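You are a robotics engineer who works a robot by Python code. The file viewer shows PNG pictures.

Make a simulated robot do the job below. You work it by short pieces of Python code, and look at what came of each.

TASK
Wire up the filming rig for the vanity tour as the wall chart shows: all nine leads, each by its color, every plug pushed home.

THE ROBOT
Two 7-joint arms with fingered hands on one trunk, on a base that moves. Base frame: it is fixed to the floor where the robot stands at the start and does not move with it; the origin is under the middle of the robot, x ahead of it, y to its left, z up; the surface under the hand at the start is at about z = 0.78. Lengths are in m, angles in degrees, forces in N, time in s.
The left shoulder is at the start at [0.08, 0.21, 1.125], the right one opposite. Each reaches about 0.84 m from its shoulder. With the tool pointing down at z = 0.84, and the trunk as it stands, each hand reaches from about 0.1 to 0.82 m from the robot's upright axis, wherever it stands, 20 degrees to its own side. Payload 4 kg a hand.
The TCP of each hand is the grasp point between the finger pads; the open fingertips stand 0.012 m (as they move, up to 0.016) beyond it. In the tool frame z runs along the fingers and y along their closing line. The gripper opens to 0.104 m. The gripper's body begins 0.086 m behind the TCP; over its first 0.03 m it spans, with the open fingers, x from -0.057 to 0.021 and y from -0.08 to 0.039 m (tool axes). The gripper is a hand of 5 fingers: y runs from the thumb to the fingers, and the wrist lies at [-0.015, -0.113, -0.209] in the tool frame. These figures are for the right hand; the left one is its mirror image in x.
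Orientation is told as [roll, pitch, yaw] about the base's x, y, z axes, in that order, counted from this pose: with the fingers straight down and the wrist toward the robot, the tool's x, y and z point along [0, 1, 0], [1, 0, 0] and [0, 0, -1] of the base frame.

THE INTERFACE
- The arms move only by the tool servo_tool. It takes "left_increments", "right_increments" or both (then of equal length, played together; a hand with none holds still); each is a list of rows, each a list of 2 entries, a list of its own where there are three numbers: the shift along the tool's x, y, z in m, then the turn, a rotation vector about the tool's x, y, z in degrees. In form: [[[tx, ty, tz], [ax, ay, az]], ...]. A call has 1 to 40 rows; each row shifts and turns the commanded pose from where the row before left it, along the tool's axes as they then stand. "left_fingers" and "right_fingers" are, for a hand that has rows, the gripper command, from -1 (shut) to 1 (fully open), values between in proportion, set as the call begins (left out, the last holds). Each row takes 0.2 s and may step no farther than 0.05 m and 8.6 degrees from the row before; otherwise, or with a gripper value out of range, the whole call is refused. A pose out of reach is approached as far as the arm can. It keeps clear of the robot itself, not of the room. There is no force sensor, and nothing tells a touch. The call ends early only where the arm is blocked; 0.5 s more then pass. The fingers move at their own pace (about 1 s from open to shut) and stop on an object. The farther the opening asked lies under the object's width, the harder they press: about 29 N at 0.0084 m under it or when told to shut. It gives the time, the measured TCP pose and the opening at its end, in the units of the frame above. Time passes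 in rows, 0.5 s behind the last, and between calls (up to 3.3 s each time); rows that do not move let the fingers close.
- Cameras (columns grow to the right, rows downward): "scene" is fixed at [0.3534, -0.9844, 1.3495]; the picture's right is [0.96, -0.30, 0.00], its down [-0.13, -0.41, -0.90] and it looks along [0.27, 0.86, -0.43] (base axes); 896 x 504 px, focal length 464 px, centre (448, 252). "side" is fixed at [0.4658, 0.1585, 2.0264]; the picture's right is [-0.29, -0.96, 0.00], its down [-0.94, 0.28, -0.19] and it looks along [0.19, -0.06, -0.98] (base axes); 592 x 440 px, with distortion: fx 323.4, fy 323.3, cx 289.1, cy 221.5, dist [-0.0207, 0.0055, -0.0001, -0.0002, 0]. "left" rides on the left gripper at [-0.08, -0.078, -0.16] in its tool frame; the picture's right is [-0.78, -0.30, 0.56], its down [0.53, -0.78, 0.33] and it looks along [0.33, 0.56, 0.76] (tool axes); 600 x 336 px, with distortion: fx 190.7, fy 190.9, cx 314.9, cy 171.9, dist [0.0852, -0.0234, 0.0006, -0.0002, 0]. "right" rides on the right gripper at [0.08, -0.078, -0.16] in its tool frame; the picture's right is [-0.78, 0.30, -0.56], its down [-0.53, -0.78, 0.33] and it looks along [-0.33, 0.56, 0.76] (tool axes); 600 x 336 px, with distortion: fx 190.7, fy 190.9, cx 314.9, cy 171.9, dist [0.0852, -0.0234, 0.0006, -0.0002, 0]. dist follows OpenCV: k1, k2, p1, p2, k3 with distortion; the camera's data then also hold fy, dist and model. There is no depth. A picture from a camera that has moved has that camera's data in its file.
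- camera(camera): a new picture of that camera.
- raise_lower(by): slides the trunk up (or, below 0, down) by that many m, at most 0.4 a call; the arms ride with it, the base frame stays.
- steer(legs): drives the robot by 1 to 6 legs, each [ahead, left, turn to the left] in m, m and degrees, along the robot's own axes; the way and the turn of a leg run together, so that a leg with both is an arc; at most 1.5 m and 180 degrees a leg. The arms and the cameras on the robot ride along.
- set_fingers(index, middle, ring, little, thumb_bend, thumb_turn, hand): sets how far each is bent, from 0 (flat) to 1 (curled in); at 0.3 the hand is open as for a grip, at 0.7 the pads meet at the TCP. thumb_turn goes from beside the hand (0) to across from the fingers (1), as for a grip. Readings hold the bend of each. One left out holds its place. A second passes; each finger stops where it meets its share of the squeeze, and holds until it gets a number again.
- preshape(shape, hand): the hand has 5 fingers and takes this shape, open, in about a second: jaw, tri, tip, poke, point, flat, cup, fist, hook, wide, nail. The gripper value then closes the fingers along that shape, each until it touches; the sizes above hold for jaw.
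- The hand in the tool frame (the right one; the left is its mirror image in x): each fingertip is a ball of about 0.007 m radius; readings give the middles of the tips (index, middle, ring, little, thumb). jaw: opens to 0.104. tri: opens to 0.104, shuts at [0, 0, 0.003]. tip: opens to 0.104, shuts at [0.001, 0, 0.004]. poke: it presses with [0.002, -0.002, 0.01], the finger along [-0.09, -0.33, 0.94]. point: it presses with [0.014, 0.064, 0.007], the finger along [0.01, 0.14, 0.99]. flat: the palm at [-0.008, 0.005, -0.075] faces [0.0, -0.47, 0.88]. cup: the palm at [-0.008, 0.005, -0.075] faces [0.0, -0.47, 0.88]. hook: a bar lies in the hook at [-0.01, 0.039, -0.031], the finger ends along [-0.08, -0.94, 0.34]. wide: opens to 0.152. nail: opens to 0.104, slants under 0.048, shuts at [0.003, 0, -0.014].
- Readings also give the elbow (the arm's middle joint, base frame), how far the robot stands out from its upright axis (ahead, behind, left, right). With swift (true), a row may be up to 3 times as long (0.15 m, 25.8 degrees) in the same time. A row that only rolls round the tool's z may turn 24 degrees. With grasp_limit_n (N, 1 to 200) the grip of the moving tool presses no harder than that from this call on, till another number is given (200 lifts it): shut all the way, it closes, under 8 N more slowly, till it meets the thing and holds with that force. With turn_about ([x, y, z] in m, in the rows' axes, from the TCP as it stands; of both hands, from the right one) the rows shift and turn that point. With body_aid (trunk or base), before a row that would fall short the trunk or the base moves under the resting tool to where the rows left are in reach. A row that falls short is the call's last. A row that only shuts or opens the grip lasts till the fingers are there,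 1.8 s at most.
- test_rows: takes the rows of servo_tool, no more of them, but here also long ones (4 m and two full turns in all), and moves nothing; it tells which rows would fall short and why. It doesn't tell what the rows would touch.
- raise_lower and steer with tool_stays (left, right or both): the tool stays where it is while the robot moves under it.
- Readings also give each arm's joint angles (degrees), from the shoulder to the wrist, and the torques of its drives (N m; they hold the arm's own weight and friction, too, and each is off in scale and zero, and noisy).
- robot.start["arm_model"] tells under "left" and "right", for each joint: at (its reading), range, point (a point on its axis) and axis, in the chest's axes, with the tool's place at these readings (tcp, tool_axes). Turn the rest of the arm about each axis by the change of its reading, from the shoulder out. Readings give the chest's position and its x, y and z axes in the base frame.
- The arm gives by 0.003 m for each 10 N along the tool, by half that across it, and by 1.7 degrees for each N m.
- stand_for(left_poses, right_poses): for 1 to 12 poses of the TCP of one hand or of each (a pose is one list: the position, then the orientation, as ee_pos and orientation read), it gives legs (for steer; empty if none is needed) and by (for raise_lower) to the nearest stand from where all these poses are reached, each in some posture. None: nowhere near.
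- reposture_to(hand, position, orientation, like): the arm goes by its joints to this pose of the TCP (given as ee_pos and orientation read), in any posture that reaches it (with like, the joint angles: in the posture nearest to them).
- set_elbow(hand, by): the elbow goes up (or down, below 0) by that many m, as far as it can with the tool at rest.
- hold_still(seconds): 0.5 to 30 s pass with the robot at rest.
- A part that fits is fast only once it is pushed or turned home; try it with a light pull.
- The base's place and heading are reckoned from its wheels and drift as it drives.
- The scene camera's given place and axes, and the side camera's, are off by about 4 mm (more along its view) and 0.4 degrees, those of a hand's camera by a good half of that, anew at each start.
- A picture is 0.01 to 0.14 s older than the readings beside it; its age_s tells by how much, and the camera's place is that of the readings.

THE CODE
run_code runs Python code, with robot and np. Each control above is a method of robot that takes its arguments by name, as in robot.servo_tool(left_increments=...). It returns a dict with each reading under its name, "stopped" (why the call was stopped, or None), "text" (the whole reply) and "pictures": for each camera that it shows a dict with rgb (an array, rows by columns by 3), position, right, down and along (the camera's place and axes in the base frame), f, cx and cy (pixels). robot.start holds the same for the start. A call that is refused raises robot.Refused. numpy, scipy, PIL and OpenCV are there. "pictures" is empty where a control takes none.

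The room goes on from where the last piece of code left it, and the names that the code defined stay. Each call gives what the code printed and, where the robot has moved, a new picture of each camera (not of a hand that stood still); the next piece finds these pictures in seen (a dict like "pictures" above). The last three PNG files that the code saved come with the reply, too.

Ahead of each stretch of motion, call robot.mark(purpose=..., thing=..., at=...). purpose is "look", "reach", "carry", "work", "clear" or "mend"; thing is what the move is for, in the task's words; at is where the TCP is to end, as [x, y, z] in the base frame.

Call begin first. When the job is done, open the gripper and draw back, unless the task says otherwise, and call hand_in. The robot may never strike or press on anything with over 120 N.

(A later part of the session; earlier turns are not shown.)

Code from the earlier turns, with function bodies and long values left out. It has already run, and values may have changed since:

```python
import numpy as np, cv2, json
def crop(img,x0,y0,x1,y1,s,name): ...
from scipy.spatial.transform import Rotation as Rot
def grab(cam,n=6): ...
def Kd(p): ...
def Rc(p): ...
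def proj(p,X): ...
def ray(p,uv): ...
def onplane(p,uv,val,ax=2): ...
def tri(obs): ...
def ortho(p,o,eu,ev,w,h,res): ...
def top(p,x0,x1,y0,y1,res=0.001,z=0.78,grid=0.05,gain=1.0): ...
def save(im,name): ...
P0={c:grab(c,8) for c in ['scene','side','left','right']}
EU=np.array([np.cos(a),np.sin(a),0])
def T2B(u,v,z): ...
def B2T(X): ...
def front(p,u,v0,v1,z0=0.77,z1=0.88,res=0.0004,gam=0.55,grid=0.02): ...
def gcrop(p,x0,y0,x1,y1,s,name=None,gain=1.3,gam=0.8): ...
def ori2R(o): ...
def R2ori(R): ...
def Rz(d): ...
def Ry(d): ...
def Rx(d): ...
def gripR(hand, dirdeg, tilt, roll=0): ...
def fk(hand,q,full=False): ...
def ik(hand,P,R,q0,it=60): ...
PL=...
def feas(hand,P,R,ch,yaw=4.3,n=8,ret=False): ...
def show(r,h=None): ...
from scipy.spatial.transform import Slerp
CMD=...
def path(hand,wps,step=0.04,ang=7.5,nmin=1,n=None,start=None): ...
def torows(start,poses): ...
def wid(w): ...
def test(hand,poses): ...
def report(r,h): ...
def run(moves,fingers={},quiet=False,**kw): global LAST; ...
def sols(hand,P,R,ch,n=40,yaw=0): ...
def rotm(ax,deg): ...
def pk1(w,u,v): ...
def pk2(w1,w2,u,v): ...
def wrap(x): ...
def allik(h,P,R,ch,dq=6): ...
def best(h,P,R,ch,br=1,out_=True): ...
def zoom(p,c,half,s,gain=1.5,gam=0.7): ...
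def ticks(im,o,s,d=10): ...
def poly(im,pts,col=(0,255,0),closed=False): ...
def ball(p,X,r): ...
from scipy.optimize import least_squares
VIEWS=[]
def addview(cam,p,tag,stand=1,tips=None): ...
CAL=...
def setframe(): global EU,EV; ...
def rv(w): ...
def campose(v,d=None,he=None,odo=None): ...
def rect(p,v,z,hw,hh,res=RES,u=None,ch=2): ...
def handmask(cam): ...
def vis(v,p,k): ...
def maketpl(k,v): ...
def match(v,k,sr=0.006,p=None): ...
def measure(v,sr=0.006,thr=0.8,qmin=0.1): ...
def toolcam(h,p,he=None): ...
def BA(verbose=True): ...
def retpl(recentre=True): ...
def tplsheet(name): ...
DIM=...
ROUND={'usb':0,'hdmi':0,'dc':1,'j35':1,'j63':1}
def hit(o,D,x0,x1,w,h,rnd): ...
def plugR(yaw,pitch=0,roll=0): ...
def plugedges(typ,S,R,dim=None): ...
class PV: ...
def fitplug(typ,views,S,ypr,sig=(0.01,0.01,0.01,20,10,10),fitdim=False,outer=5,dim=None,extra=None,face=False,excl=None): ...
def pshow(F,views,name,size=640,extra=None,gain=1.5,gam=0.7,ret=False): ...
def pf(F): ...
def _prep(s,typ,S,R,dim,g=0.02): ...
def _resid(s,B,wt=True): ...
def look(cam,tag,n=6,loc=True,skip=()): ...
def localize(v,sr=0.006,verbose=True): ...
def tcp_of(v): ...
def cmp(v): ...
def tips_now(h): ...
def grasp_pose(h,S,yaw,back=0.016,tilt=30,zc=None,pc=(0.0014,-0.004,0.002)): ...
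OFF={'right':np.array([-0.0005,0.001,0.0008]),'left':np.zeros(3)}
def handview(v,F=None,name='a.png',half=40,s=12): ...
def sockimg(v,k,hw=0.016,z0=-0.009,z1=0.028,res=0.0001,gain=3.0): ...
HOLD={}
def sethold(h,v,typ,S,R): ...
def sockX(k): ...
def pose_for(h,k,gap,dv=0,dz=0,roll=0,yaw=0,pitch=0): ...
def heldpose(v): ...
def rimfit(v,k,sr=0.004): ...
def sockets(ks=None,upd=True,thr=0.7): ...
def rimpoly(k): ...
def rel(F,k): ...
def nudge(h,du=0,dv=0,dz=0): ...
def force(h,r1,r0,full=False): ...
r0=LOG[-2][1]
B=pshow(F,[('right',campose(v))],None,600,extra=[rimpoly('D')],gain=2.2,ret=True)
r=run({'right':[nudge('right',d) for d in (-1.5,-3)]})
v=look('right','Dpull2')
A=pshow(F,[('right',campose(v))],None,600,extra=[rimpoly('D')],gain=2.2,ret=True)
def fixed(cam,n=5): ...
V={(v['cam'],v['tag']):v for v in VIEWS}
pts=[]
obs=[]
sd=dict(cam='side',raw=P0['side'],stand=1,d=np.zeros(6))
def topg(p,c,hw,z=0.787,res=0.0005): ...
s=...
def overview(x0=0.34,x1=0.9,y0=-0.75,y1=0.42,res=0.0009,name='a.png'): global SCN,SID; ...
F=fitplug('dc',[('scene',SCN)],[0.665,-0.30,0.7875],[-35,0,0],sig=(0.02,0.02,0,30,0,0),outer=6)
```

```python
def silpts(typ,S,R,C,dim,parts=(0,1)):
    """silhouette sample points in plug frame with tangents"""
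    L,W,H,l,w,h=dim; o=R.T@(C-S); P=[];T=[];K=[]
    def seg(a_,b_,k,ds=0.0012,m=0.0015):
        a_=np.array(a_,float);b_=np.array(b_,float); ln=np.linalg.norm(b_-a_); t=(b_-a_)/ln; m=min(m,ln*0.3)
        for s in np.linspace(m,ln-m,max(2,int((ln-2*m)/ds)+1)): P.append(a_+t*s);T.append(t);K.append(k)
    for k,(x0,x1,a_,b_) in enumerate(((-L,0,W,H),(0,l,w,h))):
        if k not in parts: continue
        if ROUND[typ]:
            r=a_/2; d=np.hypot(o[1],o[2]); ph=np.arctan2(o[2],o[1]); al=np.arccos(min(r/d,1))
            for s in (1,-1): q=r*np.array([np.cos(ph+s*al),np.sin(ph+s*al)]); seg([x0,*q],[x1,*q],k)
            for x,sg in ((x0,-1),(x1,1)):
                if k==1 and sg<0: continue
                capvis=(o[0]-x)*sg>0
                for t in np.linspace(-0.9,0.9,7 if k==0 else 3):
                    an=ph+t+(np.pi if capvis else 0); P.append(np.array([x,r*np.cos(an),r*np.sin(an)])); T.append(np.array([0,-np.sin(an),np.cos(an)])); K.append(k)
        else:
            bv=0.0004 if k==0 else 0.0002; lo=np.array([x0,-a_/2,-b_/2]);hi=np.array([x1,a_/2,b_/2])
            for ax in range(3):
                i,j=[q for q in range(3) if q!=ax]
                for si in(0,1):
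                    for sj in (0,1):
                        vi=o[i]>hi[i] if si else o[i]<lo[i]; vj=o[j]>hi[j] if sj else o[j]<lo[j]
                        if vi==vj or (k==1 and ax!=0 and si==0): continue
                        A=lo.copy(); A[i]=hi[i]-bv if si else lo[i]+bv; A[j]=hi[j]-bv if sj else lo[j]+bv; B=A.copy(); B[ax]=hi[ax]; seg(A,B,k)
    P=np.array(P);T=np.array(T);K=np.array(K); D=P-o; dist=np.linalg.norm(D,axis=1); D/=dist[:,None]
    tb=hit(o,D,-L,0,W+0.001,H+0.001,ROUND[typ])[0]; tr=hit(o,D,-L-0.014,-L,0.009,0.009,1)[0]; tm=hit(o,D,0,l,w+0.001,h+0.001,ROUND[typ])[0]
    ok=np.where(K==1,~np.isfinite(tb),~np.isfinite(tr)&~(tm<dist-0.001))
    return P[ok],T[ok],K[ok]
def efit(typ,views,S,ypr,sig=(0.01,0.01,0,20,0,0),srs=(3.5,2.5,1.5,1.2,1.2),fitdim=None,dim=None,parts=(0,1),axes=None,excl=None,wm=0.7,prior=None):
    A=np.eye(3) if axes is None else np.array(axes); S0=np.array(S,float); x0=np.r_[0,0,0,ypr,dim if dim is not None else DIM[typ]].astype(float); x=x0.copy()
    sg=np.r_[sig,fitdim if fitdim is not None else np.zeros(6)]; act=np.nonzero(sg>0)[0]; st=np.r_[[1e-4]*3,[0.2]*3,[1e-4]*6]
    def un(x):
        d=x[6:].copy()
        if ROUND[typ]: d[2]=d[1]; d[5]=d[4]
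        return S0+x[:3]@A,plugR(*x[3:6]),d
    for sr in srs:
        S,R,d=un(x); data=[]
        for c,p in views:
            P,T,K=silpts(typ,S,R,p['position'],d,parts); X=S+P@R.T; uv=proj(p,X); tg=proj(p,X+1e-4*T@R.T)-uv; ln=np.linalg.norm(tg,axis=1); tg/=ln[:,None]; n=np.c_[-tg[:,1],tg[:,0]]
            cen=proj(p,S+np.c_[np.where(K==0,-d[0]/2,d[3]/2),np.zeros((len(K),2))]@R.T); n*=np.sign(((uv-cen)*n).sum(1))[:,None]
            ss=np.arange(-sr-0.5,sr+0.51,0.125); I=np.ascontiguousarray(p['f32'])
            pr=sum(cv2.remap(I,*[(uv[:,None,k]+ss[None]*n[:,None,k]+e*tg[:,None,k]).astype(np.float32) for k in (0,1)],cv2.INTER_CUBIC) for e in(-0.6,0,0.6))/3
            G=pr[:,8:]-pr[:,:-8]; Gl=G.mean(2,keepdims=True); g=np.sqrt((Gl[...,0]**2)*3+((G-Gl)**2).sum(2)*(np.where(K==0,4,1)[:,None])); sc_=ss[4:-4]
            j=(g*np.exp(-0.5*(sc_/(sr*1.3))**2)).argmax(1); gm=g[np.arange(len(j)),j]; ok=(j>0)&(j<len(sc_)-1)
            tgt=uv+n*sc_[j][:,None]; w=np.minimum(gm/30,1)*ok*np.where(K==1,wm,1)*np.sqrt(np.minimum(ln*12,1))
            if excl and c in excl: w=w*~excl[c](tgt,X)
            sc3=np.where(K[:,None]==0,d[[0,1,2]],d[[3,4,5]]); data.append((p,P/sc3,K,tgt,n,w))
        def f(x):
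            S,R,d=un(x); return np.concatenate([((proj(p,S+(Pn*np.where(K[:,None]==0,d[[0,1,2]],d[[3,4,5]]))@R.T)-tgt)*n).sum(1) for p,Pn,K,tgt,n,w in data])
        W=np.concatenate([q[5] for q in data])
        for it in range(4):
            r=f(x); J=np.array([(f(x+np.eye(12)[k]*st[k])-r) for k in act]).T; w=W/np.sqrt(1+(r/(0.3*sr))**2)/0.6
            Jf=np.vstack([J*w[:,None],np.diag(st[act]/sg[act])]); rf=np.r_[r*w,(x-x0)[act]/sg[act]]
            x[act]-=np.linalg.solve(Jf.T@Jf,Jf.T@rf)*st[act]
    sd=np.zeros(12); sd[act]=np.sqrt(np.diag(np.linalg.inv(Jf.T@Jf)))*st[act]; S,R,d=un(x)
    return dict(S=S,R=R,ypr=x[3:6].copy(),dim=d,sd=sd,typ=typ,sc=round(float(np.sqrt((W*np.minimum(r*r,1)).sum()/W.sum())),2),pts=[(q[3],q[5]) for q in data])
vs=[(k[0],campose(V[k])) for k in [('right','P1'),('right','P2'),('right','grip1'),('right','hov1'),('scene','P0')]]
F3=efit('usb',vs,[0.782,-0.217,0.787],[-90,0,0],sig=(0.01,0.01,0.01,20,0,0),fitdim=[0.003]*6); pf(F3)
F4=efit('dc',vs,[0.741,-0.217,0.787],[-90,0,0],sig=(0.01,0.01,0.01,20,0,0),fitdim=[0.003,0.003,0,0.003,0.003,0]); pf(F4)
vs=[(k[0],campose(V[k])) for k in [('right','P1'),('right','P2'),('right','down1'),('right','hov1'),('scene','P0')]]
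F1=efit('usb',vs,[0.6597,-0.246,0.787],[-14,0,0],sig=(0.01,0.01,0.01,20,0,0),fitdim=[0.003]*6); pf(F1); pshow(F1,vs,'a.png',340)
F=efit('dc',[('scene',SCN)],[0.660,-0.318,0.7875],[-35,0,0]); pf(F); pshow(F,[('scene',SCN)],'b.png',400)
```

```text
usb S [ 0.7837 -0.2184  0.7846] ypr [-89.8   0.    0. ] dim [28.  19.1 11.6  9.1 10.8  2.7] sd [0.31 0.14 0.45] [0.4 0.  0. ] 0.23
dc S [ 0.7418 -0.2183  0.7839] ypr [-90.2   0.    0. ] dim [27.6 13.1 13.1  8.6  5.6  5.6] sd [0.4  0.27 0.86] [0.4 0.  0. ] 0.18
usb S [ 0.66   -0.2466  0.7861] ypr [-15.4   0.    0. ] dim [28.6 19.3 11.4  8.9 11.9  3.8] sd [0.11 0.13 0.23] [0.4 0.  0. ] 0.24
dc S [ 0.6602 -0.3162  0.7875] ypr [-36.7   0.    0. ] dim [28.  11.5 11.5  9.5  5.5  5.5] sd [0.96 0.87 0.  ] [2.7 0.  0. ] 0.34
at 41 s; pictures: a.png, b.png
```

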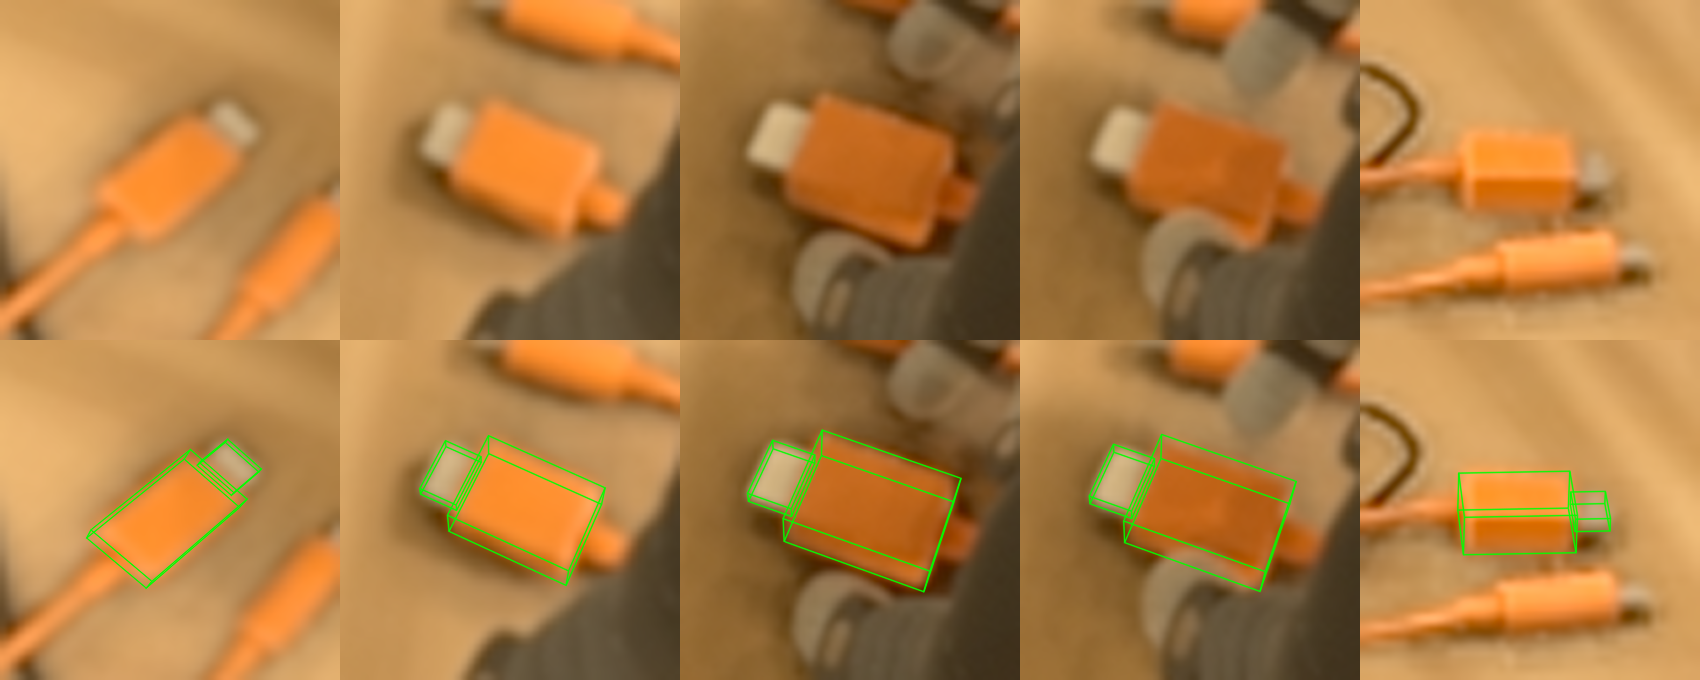

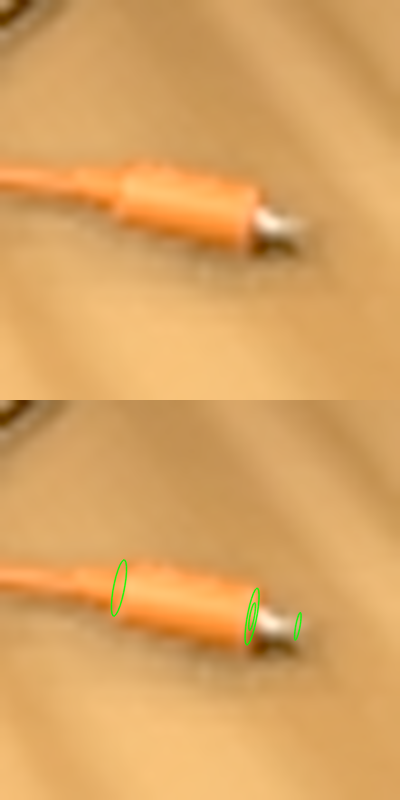

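```python
DIM['usb']=[0.028,0.0188,0.0112,0.009,0.012,0.0042]; DIM['dc']=[0.0278,0.0125,0.0125,0.009,0.0055,0.0055]
ZA=0.7863
def grasp_pose(h,S,yaw,back=0.016,tilt=30,zc=0.7905,pc=(0.001,-0.001,0.0033)):
    R=gripR(h,yaw,tilt); c=np.array(S,float)-back*np.array([np.cos(np.radians(yaw)),np.sin(np.radians(yaw)),0]); c[2]=zc
    pc=np.array(pc)*([1,1,1] if h=='right' else [-1,1,1])
    return c-R@pc-OFF[h],R
def leave(h):
    """rows that let go of a seated plug: ease, wait for the fingers, back up and away"""
    P,R=nudge(h,2.5); return [(P,R),(P,R)],[(P-0.008*EU+[0,0,0.02],R)]
def via(A,B,f,dz): return (A[0]+(B[0]-A[0])*f+[0,0,dz],Slerp([0,1],Rot.from_matrix([A[1],B[1]]))(f).as_matrix())
OFF['right']=np.array([-0.0005,0.0005,0.0005])
G=grasp_pose('right',[0.660,-0.317,ZA],-36.5); hov=(G[0]+[0,0,0.02],G[1])
pre,w=leave('right'); ps=pre+path('right',w+[via(w[0],hov,0.55,0.025),hov],start=pre[-1],step=0.035)
print(len(ps),test('right',ps)[:120])
robot.mark(purpose='clear',thing='orange lead, flat plug',at=w[0][0].tolist())
r=run({'right':ps[:4]},{'right':wid(0.030)},quiet=True) if False else None
robot.mark(purpose='reach',thing='orange lead, round plug',at=G[0].tolist())
r=run({'right':ps},{'right':wid(0.030)})
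v=look('right','hov2'); cmp(v); SCN=fixed('scene')
F=efit('dc',[('right',campose(v))],[0.660,-0.317,ZA],[-36.5,0,0]); pf(F); pshow(F,[('right',campose(v)),('scene',SCN)],'b.png',500)
gcrop(SCN,500,265,570,325,14,'a.png',gain=2.0,gam=0.7)
```

```text
11 every row is in reach
right fingertips at the last pose, as now bent (base frame): [[0.64, -0.319, 0.81], [0.618, -0.284
right t 43.6 stop None pos [ 0.6449 -0.3076  0.8131] err mm [-0.1 -0.3  0.7] rot err [-0.2 -0.1  0. ] w 0.0296
   q [15.1, 81.4, -127.5, 87.2, -105.4, 98.5, 36.6] elbow [0.5872, -0.3861, 1.1656] chest [0.2243, -0.0804, 1.1988] tips [0.0, 0.0219, 0.0042] [-0.0006, -0.0222, 0.0026]
loc right hov2 ['recPOW', 'recIN', 'recOUT', 'monIN', 'monPOW', 'nRec1', 'nRec2'] rms 0.09 d [0.2 0.3 0.2] [-0.1  -0.03  0.06] sd [0.44 0.22 0.39]
vision-cmd [-0.2  0.4  1.2] [-0.22  0.09 -0.01] read-cmd [-0.1 -0.3  0.7] cam-cmd [-0.7  0.5  0.9] fk-cmd [-1.4 -0.5  0.5]
dc S [ 0.6622 -0.3153  0.7863] ypr [-34.2   0.    0. ] dim [27.8 12.5 12.5  9.   5.5  5.5] sd [0.26 0.23 0.  ] [0.9 0.  0. ] 0.33
at 44 s; pictures: scene, right, side, b.png, a.png
```

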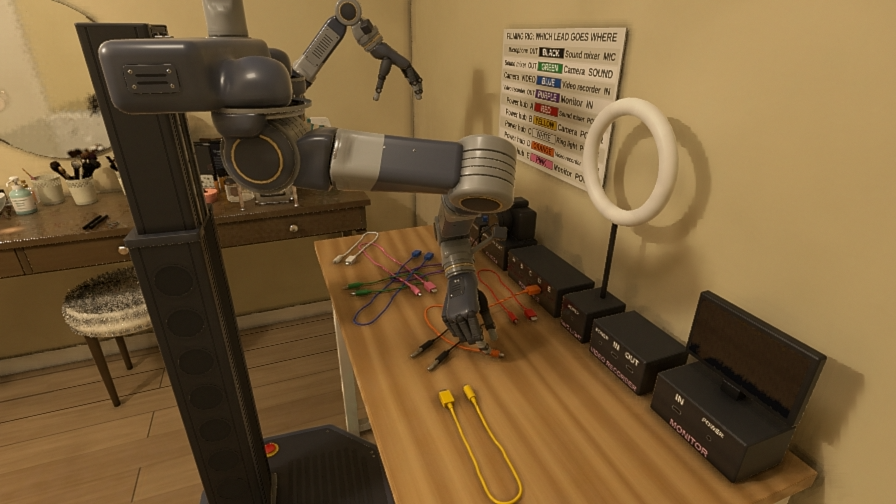

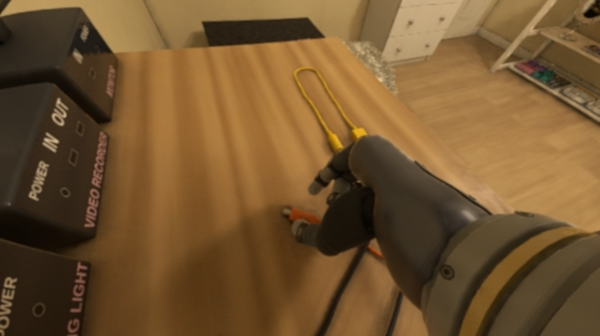

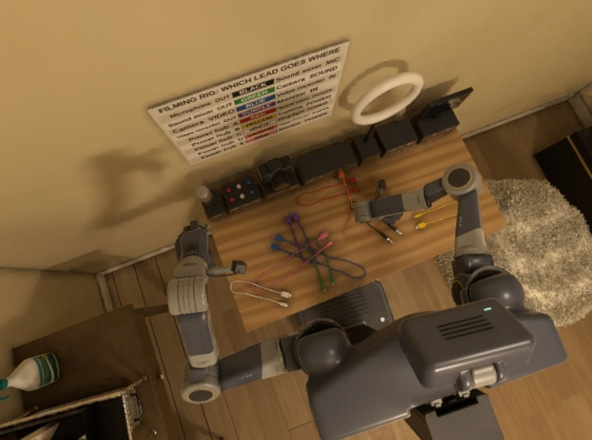

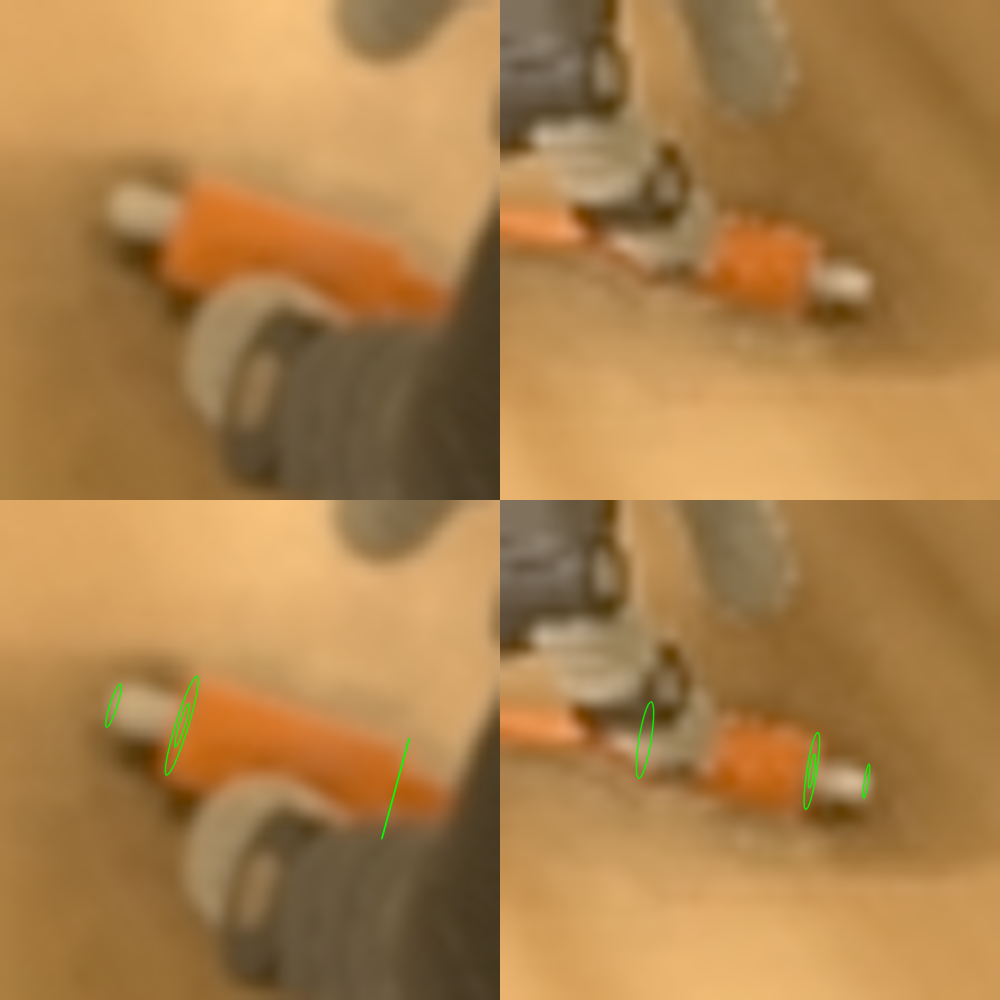

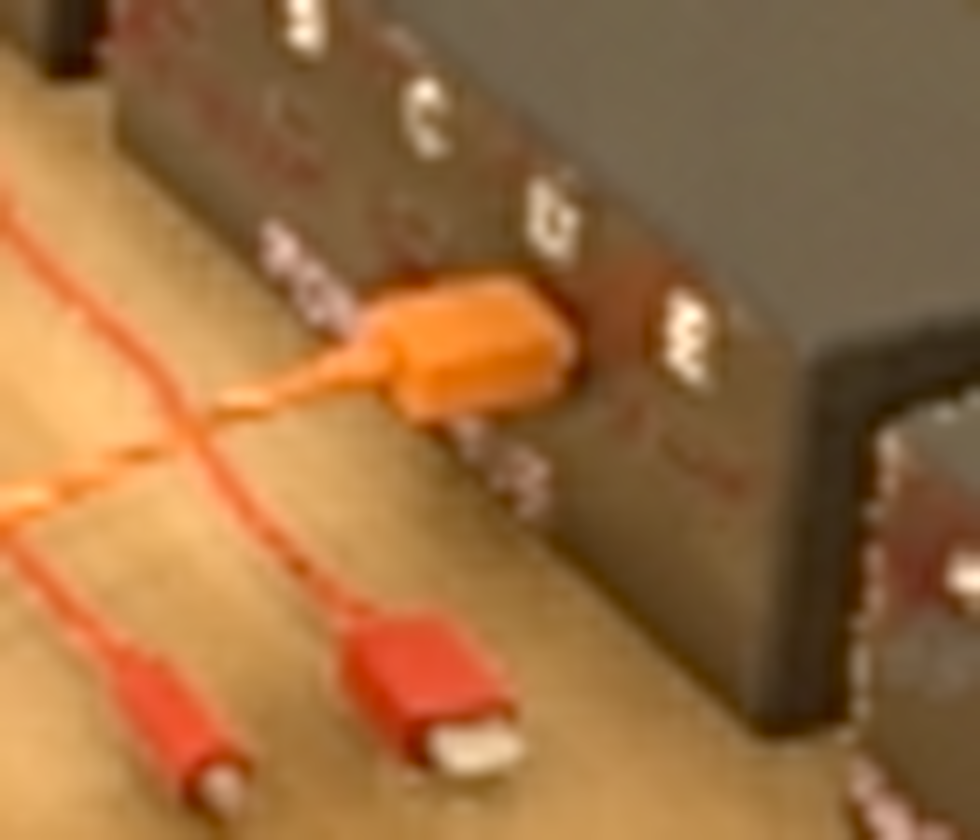

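```python
def setoff(v): OFF[v['cam']]=tcp_of(v)[0]-v['cmd'][0]
def pinch(h,F,thing,back=0.016,tilt=30,zc=0.7905,tag='g',n=3,lim=None):
    G=grasp_pose(h,F['S'],F['ypr'][0],back,tilt,zc); P,R=CMD[h]
    robot.mark(purpose='reach',thing=thing,at=G[0].tolist())
    run({h:path(h,[(G[0]+[0,0,0.008],G[1]),G],n=n)},quiet=True)
    run({h:[G]*3},{h:-1},**({} if lim is None else dict(grasp_limit_n=lim)))
    v=look(h,tag); cmp(v); return v
setoff(v)
v=pinch('right',F,'orange lead, round plug',tag='grip2')
def thumbex(v,rt=0.0098,ri=0.008):
    h=v['cam']; tc=toolcam(h,v['raw']); tips=np.array(v['read'][h+'_fingertips']); m=np.zeros((336,600),np.uint8); sx=1 if h=='right' else -1
    th=tips[4]; pts=np.vstack([ball(tc,th,rt),ball(tc,th+[0.001*sx,-0.008,-0.025],0.0115),ball(tc,th+[0.002*sx,-0.012,-0.05],0.014)])
    cv2.fillConvexPoly(m,cv2.convexHull(np.round(pts).astype(np.int32)),1)
    return lambda uv,X: m[np.clip(np.round(uv[:,1]).astype(int),0,335),np.clip(np.round(uv[:,0]).astype(int),0,599)]>0
SCN=fixed('scene')
F=efit('dc',[('right',campose(v))],F['S'],F['ypr'],excl={'right':thumbex(v)}); pf(F); pshow(F,[('right',campose(v)),('scene',SCN)],'b.png',600)
sethold('right',v,'dc',F['S'],F['R']); print(HOLD['right']['S'])
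```

```text
right t 46.7 stop None pos [ 0.6477 -0.3089  0.7977] err mm [ 1.2 -2.8  6. ] rot err [-0.5  -0.38 -0.13] w 0.0055
   q [14.3, 79.7, -129.5, 85.9, -108.0, 96.4, 36.0] elbow [0.5874, -0.3808, 1.159] chest [0.2239, -0.0816, 1.1998] tips [0.0019, 0.0073, 0.0026] [-0.0009, -0.0056, 0.0008]
loc right grip2 ['recPOW', 'recIN', 'recOUT', 'monIN', 'monPOW', 'nRec2'] rms 0.10 d [ 1.4  1.3 -0.9] [0.07 0.01 0.15] sd [0.5  0.25 0.42]
vision-cmd [ 0.2 -0.9  6.5] [-0.33 -0.41 -0.05] read-cmd [ 1.2 -2.8  6. ] cam-cmd [-1.3 -2.3  7.5] fk-cmd [ 0.2 -3.4  6.6]
dc S [ 0.6623 -0.314   0.7863] ypr [-25.2   0.    0. ] dim [27.8 12.5 12.5  9.   5.5  5.5] sd [0.3  0.22 0.  ] [2.3 0.  0. ] 0.15
[ 0.0084 -0.0029  0.0187]
at 47 s; pictures: scene, right, side, b.png
```

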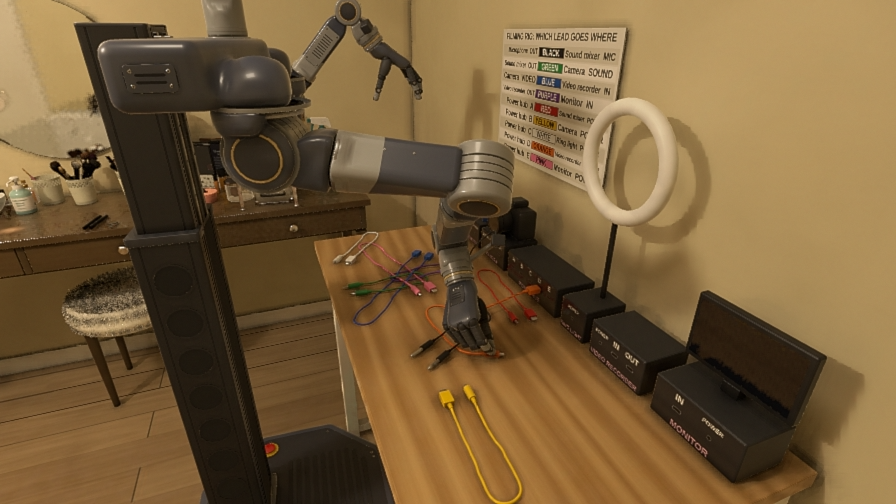

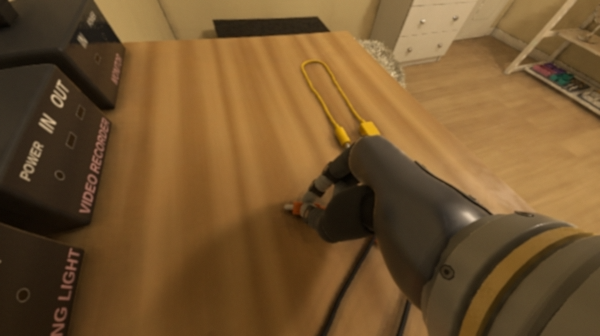

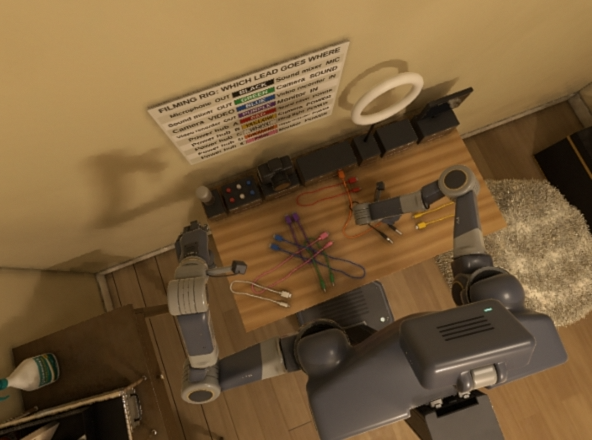

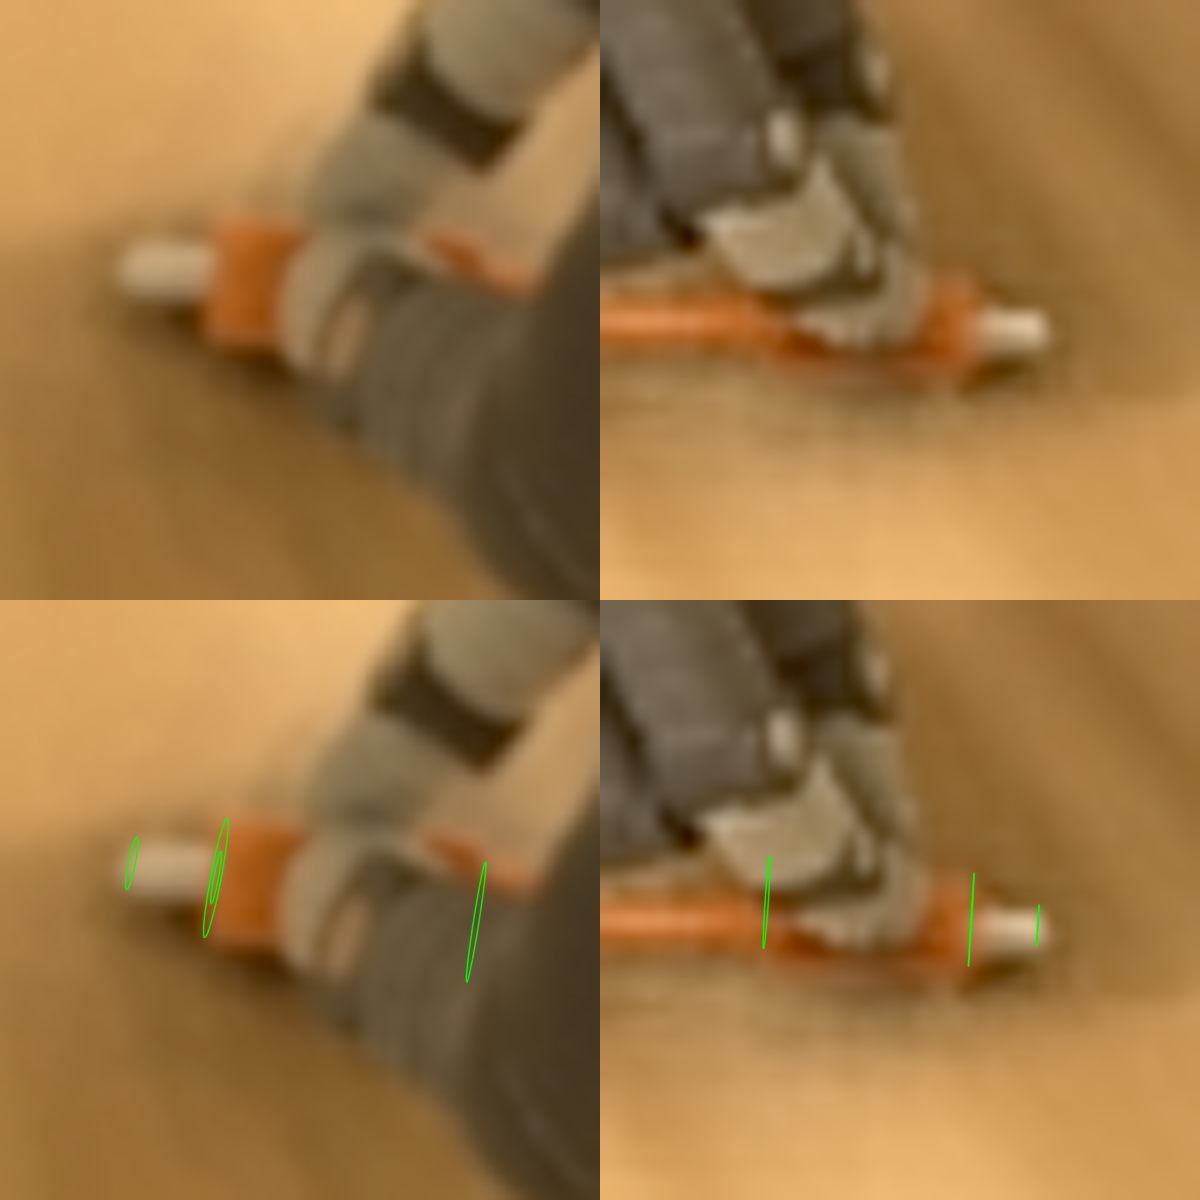

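```python
HOLD.pop('right')
P,R=CMD['right']; Rn=gripR('right',-26,15); Pn=P+[0,0,0.03]
robot.mark(purpose='mend',thing='orange lead, round plug',at=Pn.tolist())
r=run({'right':path('right',[(P+[0,0,0.008],R),(Pn,Rn)],n=4)},{'right':wid(0.03)})
r=robot.preshape(shape='nail',hand='right'); LAST=r
print(r['right_width'],r['right_bend'],r['right_fingertips'])
v=look('right','nail0'); cmp(v); SCN=fixed('scene')
F=efit('dc',[('right',campose(v)),('scene',SCN)],F['S'],F['ypr']); pf(F); pshow(F,[('right',campose(v)),('scene',SCN)],'b.png',500)
gcrop(SCN,425,280,525,370,11,'a.png',gain=2.0,gam=0.7)
```

```text
right t 48.0 stop None pos [ 0.6471 -0.3071  0.8216] err mm [ 0.6 -1.  -0.1] rot err [-0.22 -0.   -0.1 ] w 0.029
   q [21.0, 86.5, -125.4, 90.4, -101.8, 93.8, 15.1] elbow [0.5775, -0.4153, 1.1925] chest [0.223, -0.0805, 1.1982] tips [0.0005, 0.022, 0.0044] [-0.0005, -0.0228, 0.003]
0.0912 [0.31, 0.93, 0.95, 0.96, 0.35, 0.98] [[0.0, 0.0584, 0.0016], [-0.008, -0.0038, -0.0472], [-0.0247, -0.0073, -0.0545], [-0.0379, -0.0078, -0.0625], [0.0007, -0.0576, 0.002]]
loc right nail0 ['recPOW', 'recIN', 'recOUT', 'nRec1', 'nRec2'] rms 0.07 d [1.6 0.2 0.1] [-0.08 -0.02  0.12] sd [0.4  0.35 0.38]
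vision-cmd [ 0.8 -0.7  1. ] [-0.33  0.   -0.04] read-cmd [ 0.4 -0.9 -0.3] cam-cmd [-1.  -0.6  0.8] fk-cmd [-2.4 -1.2 -0.4]
dc S [ 0.6616 -0.3223  0.7863] ypr [-35.8   0.    0. ] dim [27.8 12.5 12.5  9.   5.5  5.5] sd [0.3  0.25 0.  ] [0.7 0.  0. ] 0.36
at 51 s; pictures: scene, right, side, b.png, a.png
```

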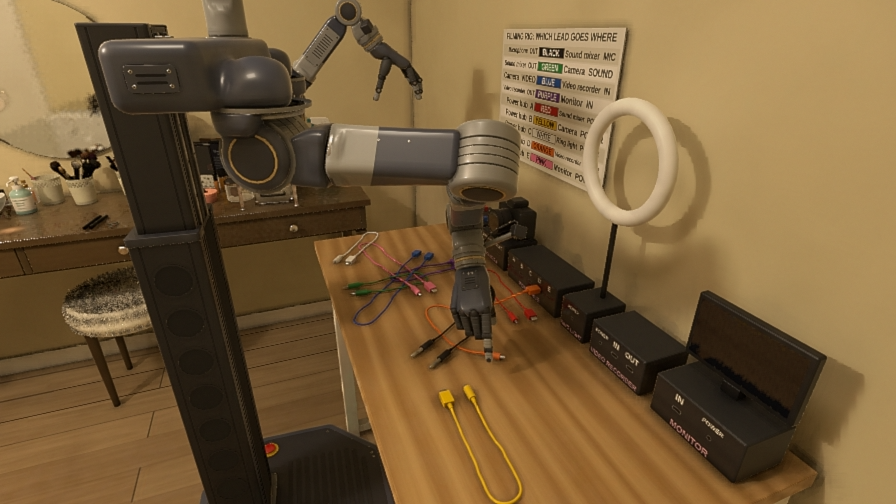

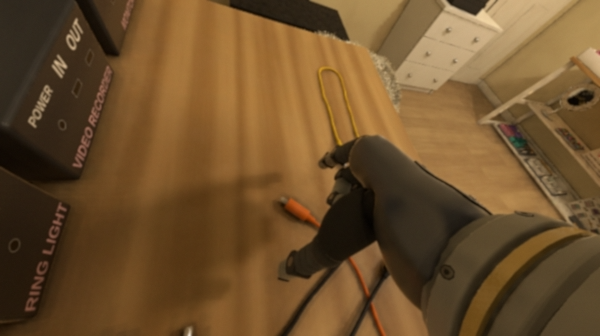

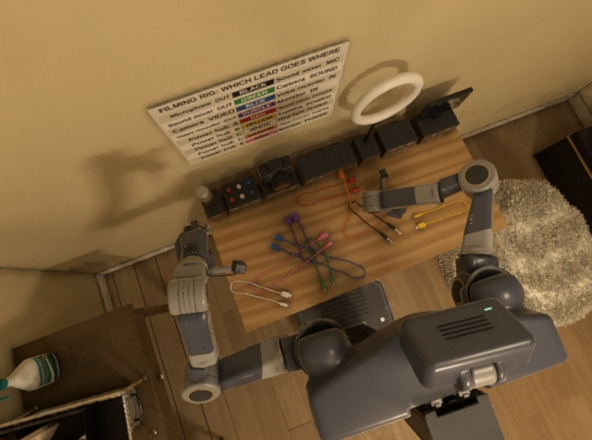

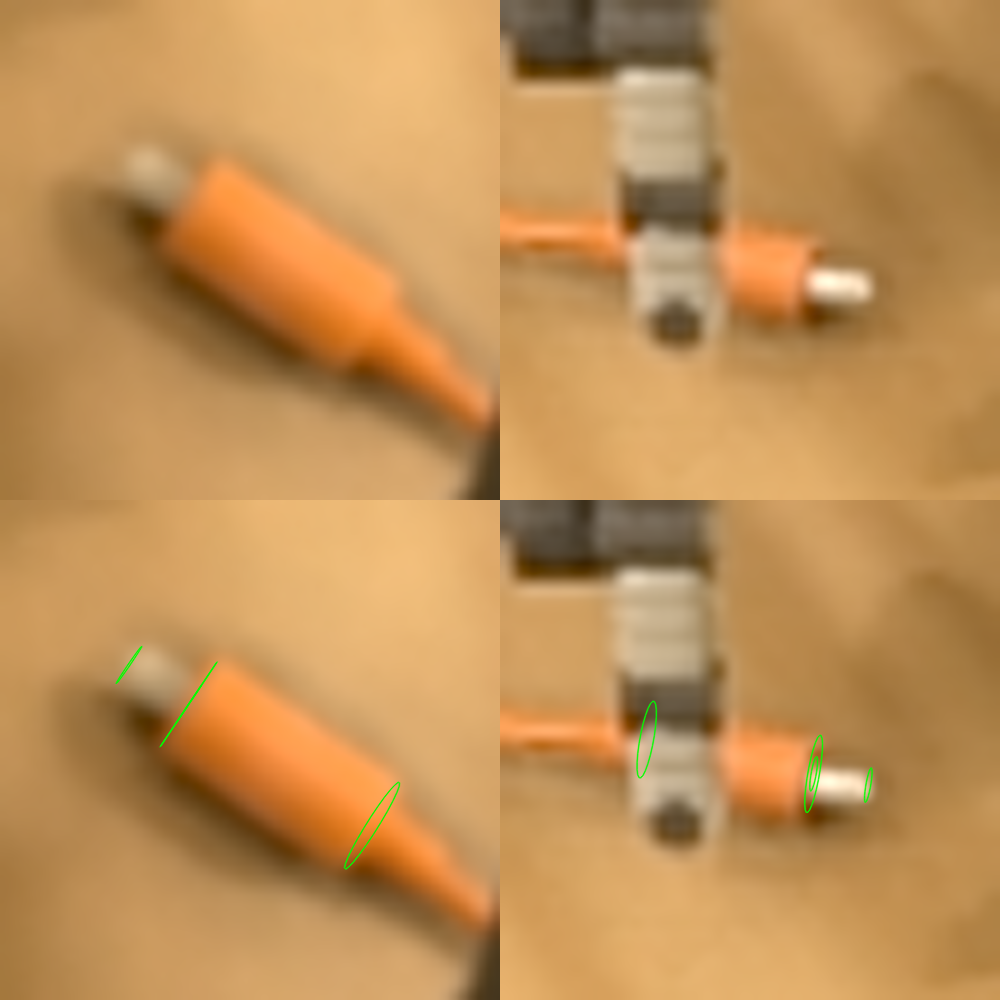

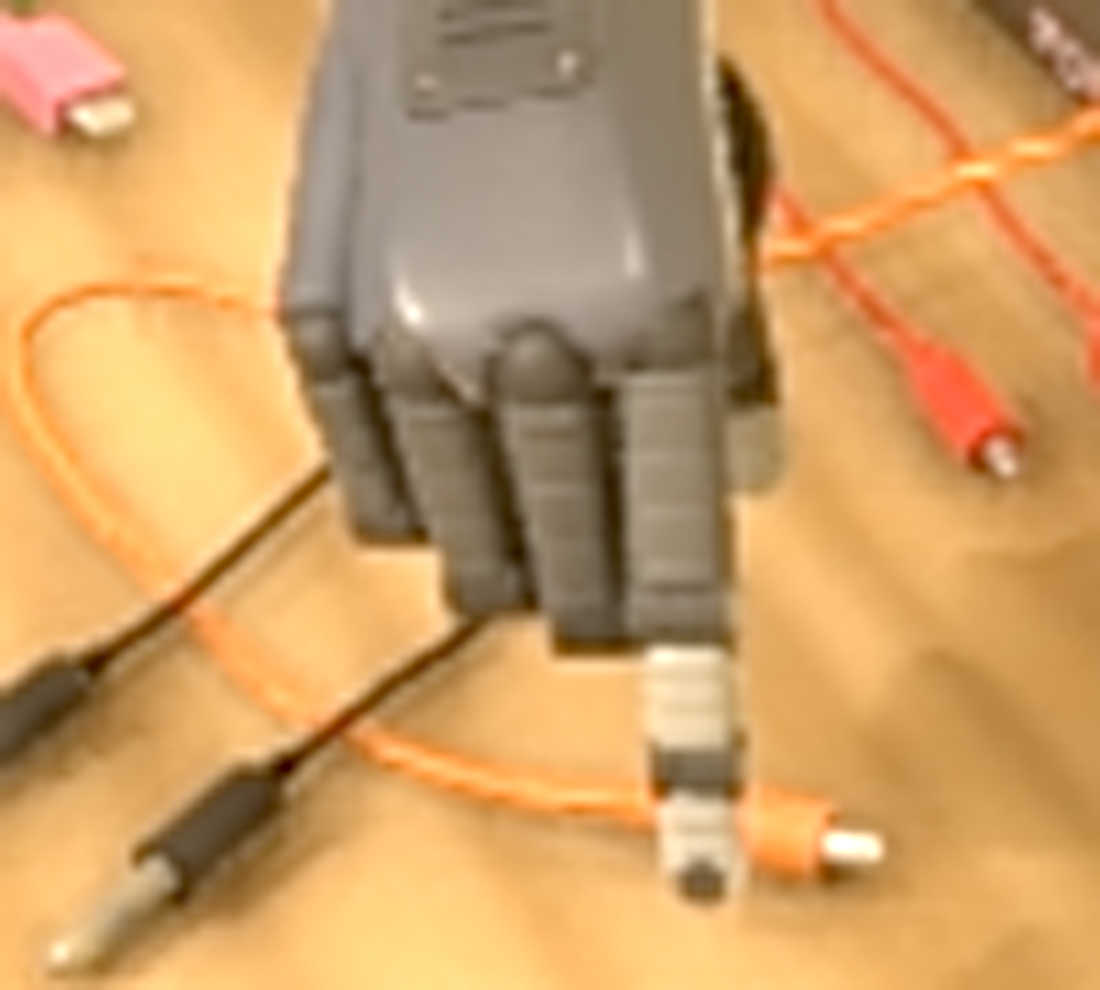

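```python
OFF['right']=np.array([0.0,0.0,0.0007])
G=grasp_pose('right',F['S'],F['ypr'][0],0.017,15,0.79,pc=(0.003,0,-0.012)); hov=(G[0]+[0,0,0.032],G[1])
robot.mark(purpose='mend',thing='orange lead, round plug',at=G[0].tolist())
r=run({'right':path('right',[hov],n=5)},{'right':wid(0.026)})
print(r['right_width'],r['right_bend'],r['right_fingertips'])
v=look('right','nail1'); cmp(v); SCN=fixed('scene')
handview(v,F,'b.png',s=9)
gcrop(SCN,440,295,515,365,14,'a.png',gain=2.0,gam=0.7)
```

```text
right t 52.4 stop None pos [ 0.6476 -0.3134  0.8096] err mm [-0.4 -0.9  0.7] rot err [-0.16  0.12  0.13] w 0.03
   q [21.1, 83.7, -124.5, 84.4, -98.1, 94.6, 18.3] elbow [0.5748, -0.4149, 1.1784] chest [0.223, -0.0806, 1.1982] tips [0.0018, 0.02, -0.0136] [0.0024, -0.0239, -0.0139]
0.03 [0.71, 0.93, 0.95, 0.96, 0.5, 1.0] [[0.0018, 0.02, -0.0136], [-0.008, -0.0038, -0.0472], [-0.0247, -0.0073, -0.0545], [-0.0379, -0.0078, -0.0625], [0.0024, -0.0239, -0.0139]]
loc right nail1 ['nRec2'] rms 0.01 d [1.2 0.3 0.5] [-0.01 -0.05  0.04] sd [0.59 0.69 0.76]
vision-cmd [-0.8 -0.3  1. ] [-0.17  0.15  0.15] read-cmd [-0.4 -0.9  0.7] cam-cmd [-2.2 -0.5  0.5] fk-cmd [-4.5 -0.7 -0.5]
at 52 s; pictures: scene, right, side, b.png, a.png
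```

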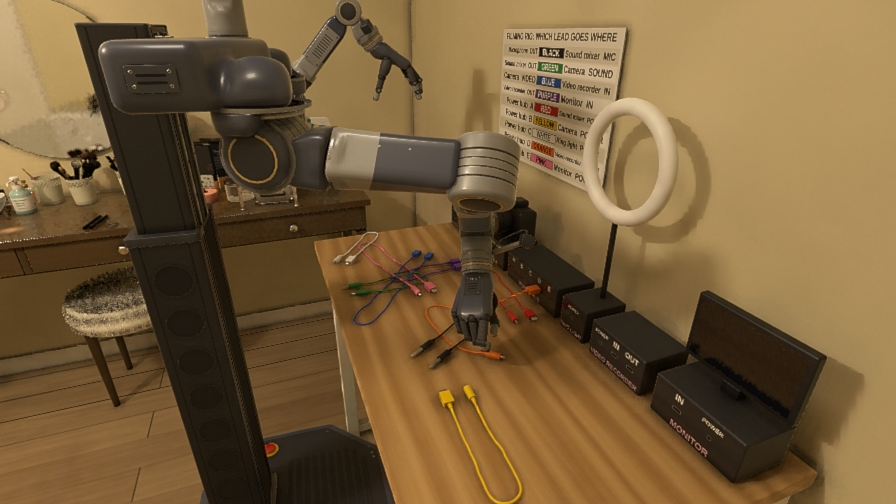

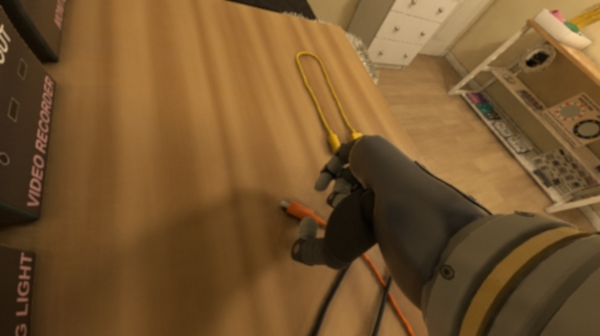

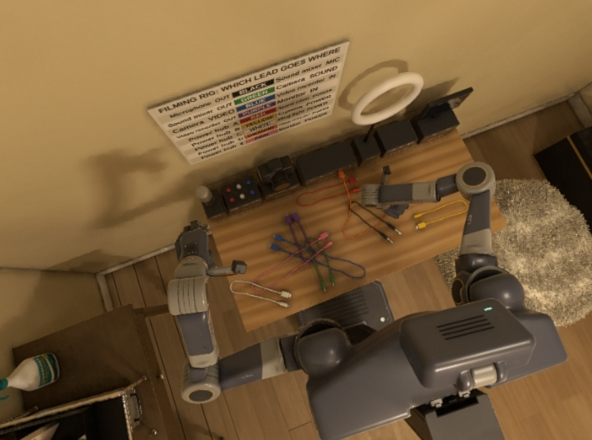

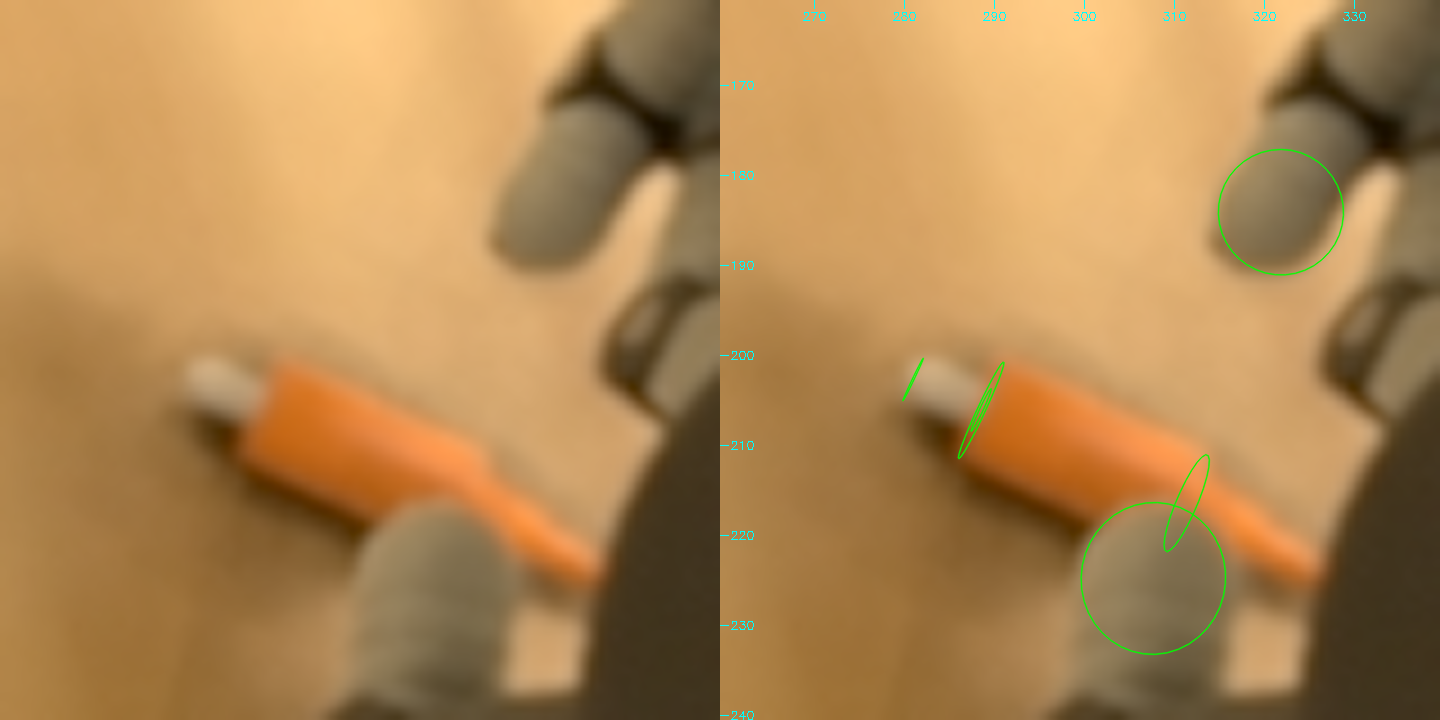

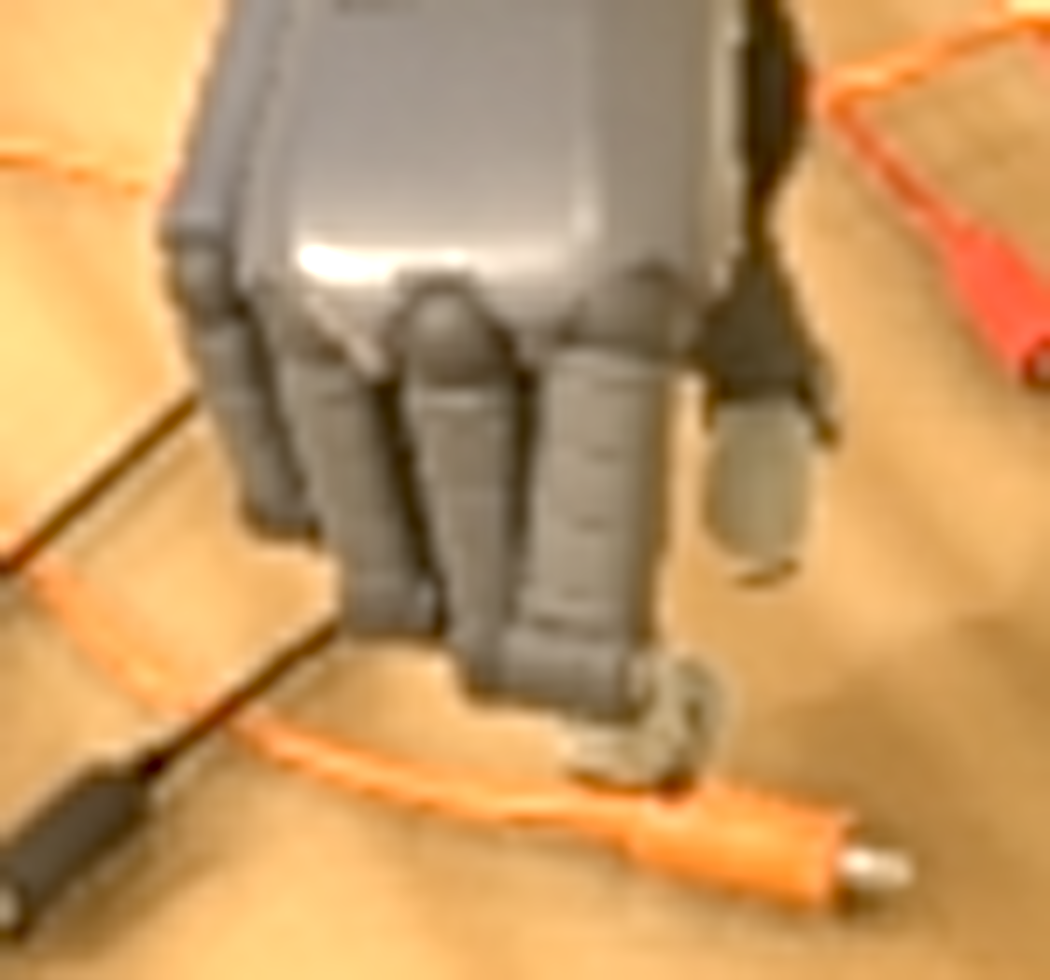

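```python
F=efit('dc',[('right',campose(v))],F['S'],F['ypr'],excl={'right':thumbex(v)}); pf(F)
OFF['right']=np.array([-0.0006,-0.0005,0.0008])
G=grasp_pose('right',F['S'],F['ypr'][0],0.017,15,0.7875,pc=(0.0022,-0.002,-0.0137))
r0=LAST
r=run({'right':path('right',[(G[0]+[0,0,0.01],G[1]),G],n=4)})
force('right',r,r0)
v=look('right','nail2'); cmp(v); SCN=fixed('scene')
handview(v,F,'b.png',s=9)
gcrop(SCN,440,305,515,375,14,'a.png',gain=2.0,gam=0.7)
```

```text
dc S [ 0.6616 -0.3227  0.7863] ypr [-36.   0.   0.] dim [27.8 12.5 12.5  9.   5.5  5.5] sd [0.35 0.29 0.  ] [0.8 0.  0. ] 0.17
right t 53.7 stop None pos [ 0.6469 -0.3173  0.7739] err mm [-1.5 -2.6  1. ] rot err [-0.24  0.18  0.37] w 0.0258
   q [19.7, 79.3, -127.2, 79.5, -100.6, 91.1, 17.7] elbow [0.5768, -0.4094, 1.1563] chest [0.223, -0.0805, 1.1982] tips [0.0018, 0.02, -0.0136] [0.002, -0.0208, -0.0148]
hand pushes (u,v,z) N [-0.2 -0.7 -2. ] resid [ 0.15 -0.   -0.03  0.26  0.   -0.04  0.1 ]
no labels
vision-cmd [-1.2 -0.5  2.4] [-0.15  0.18  0.39] read-cmd [-1.5 -2.6  1. ] cam-cmd [-1.2 -0.5  2.4] fk-cmd [-2.8 -1.1 -0.3]
at 54 s; pictures: scene, right, side, b.png, a.png
```

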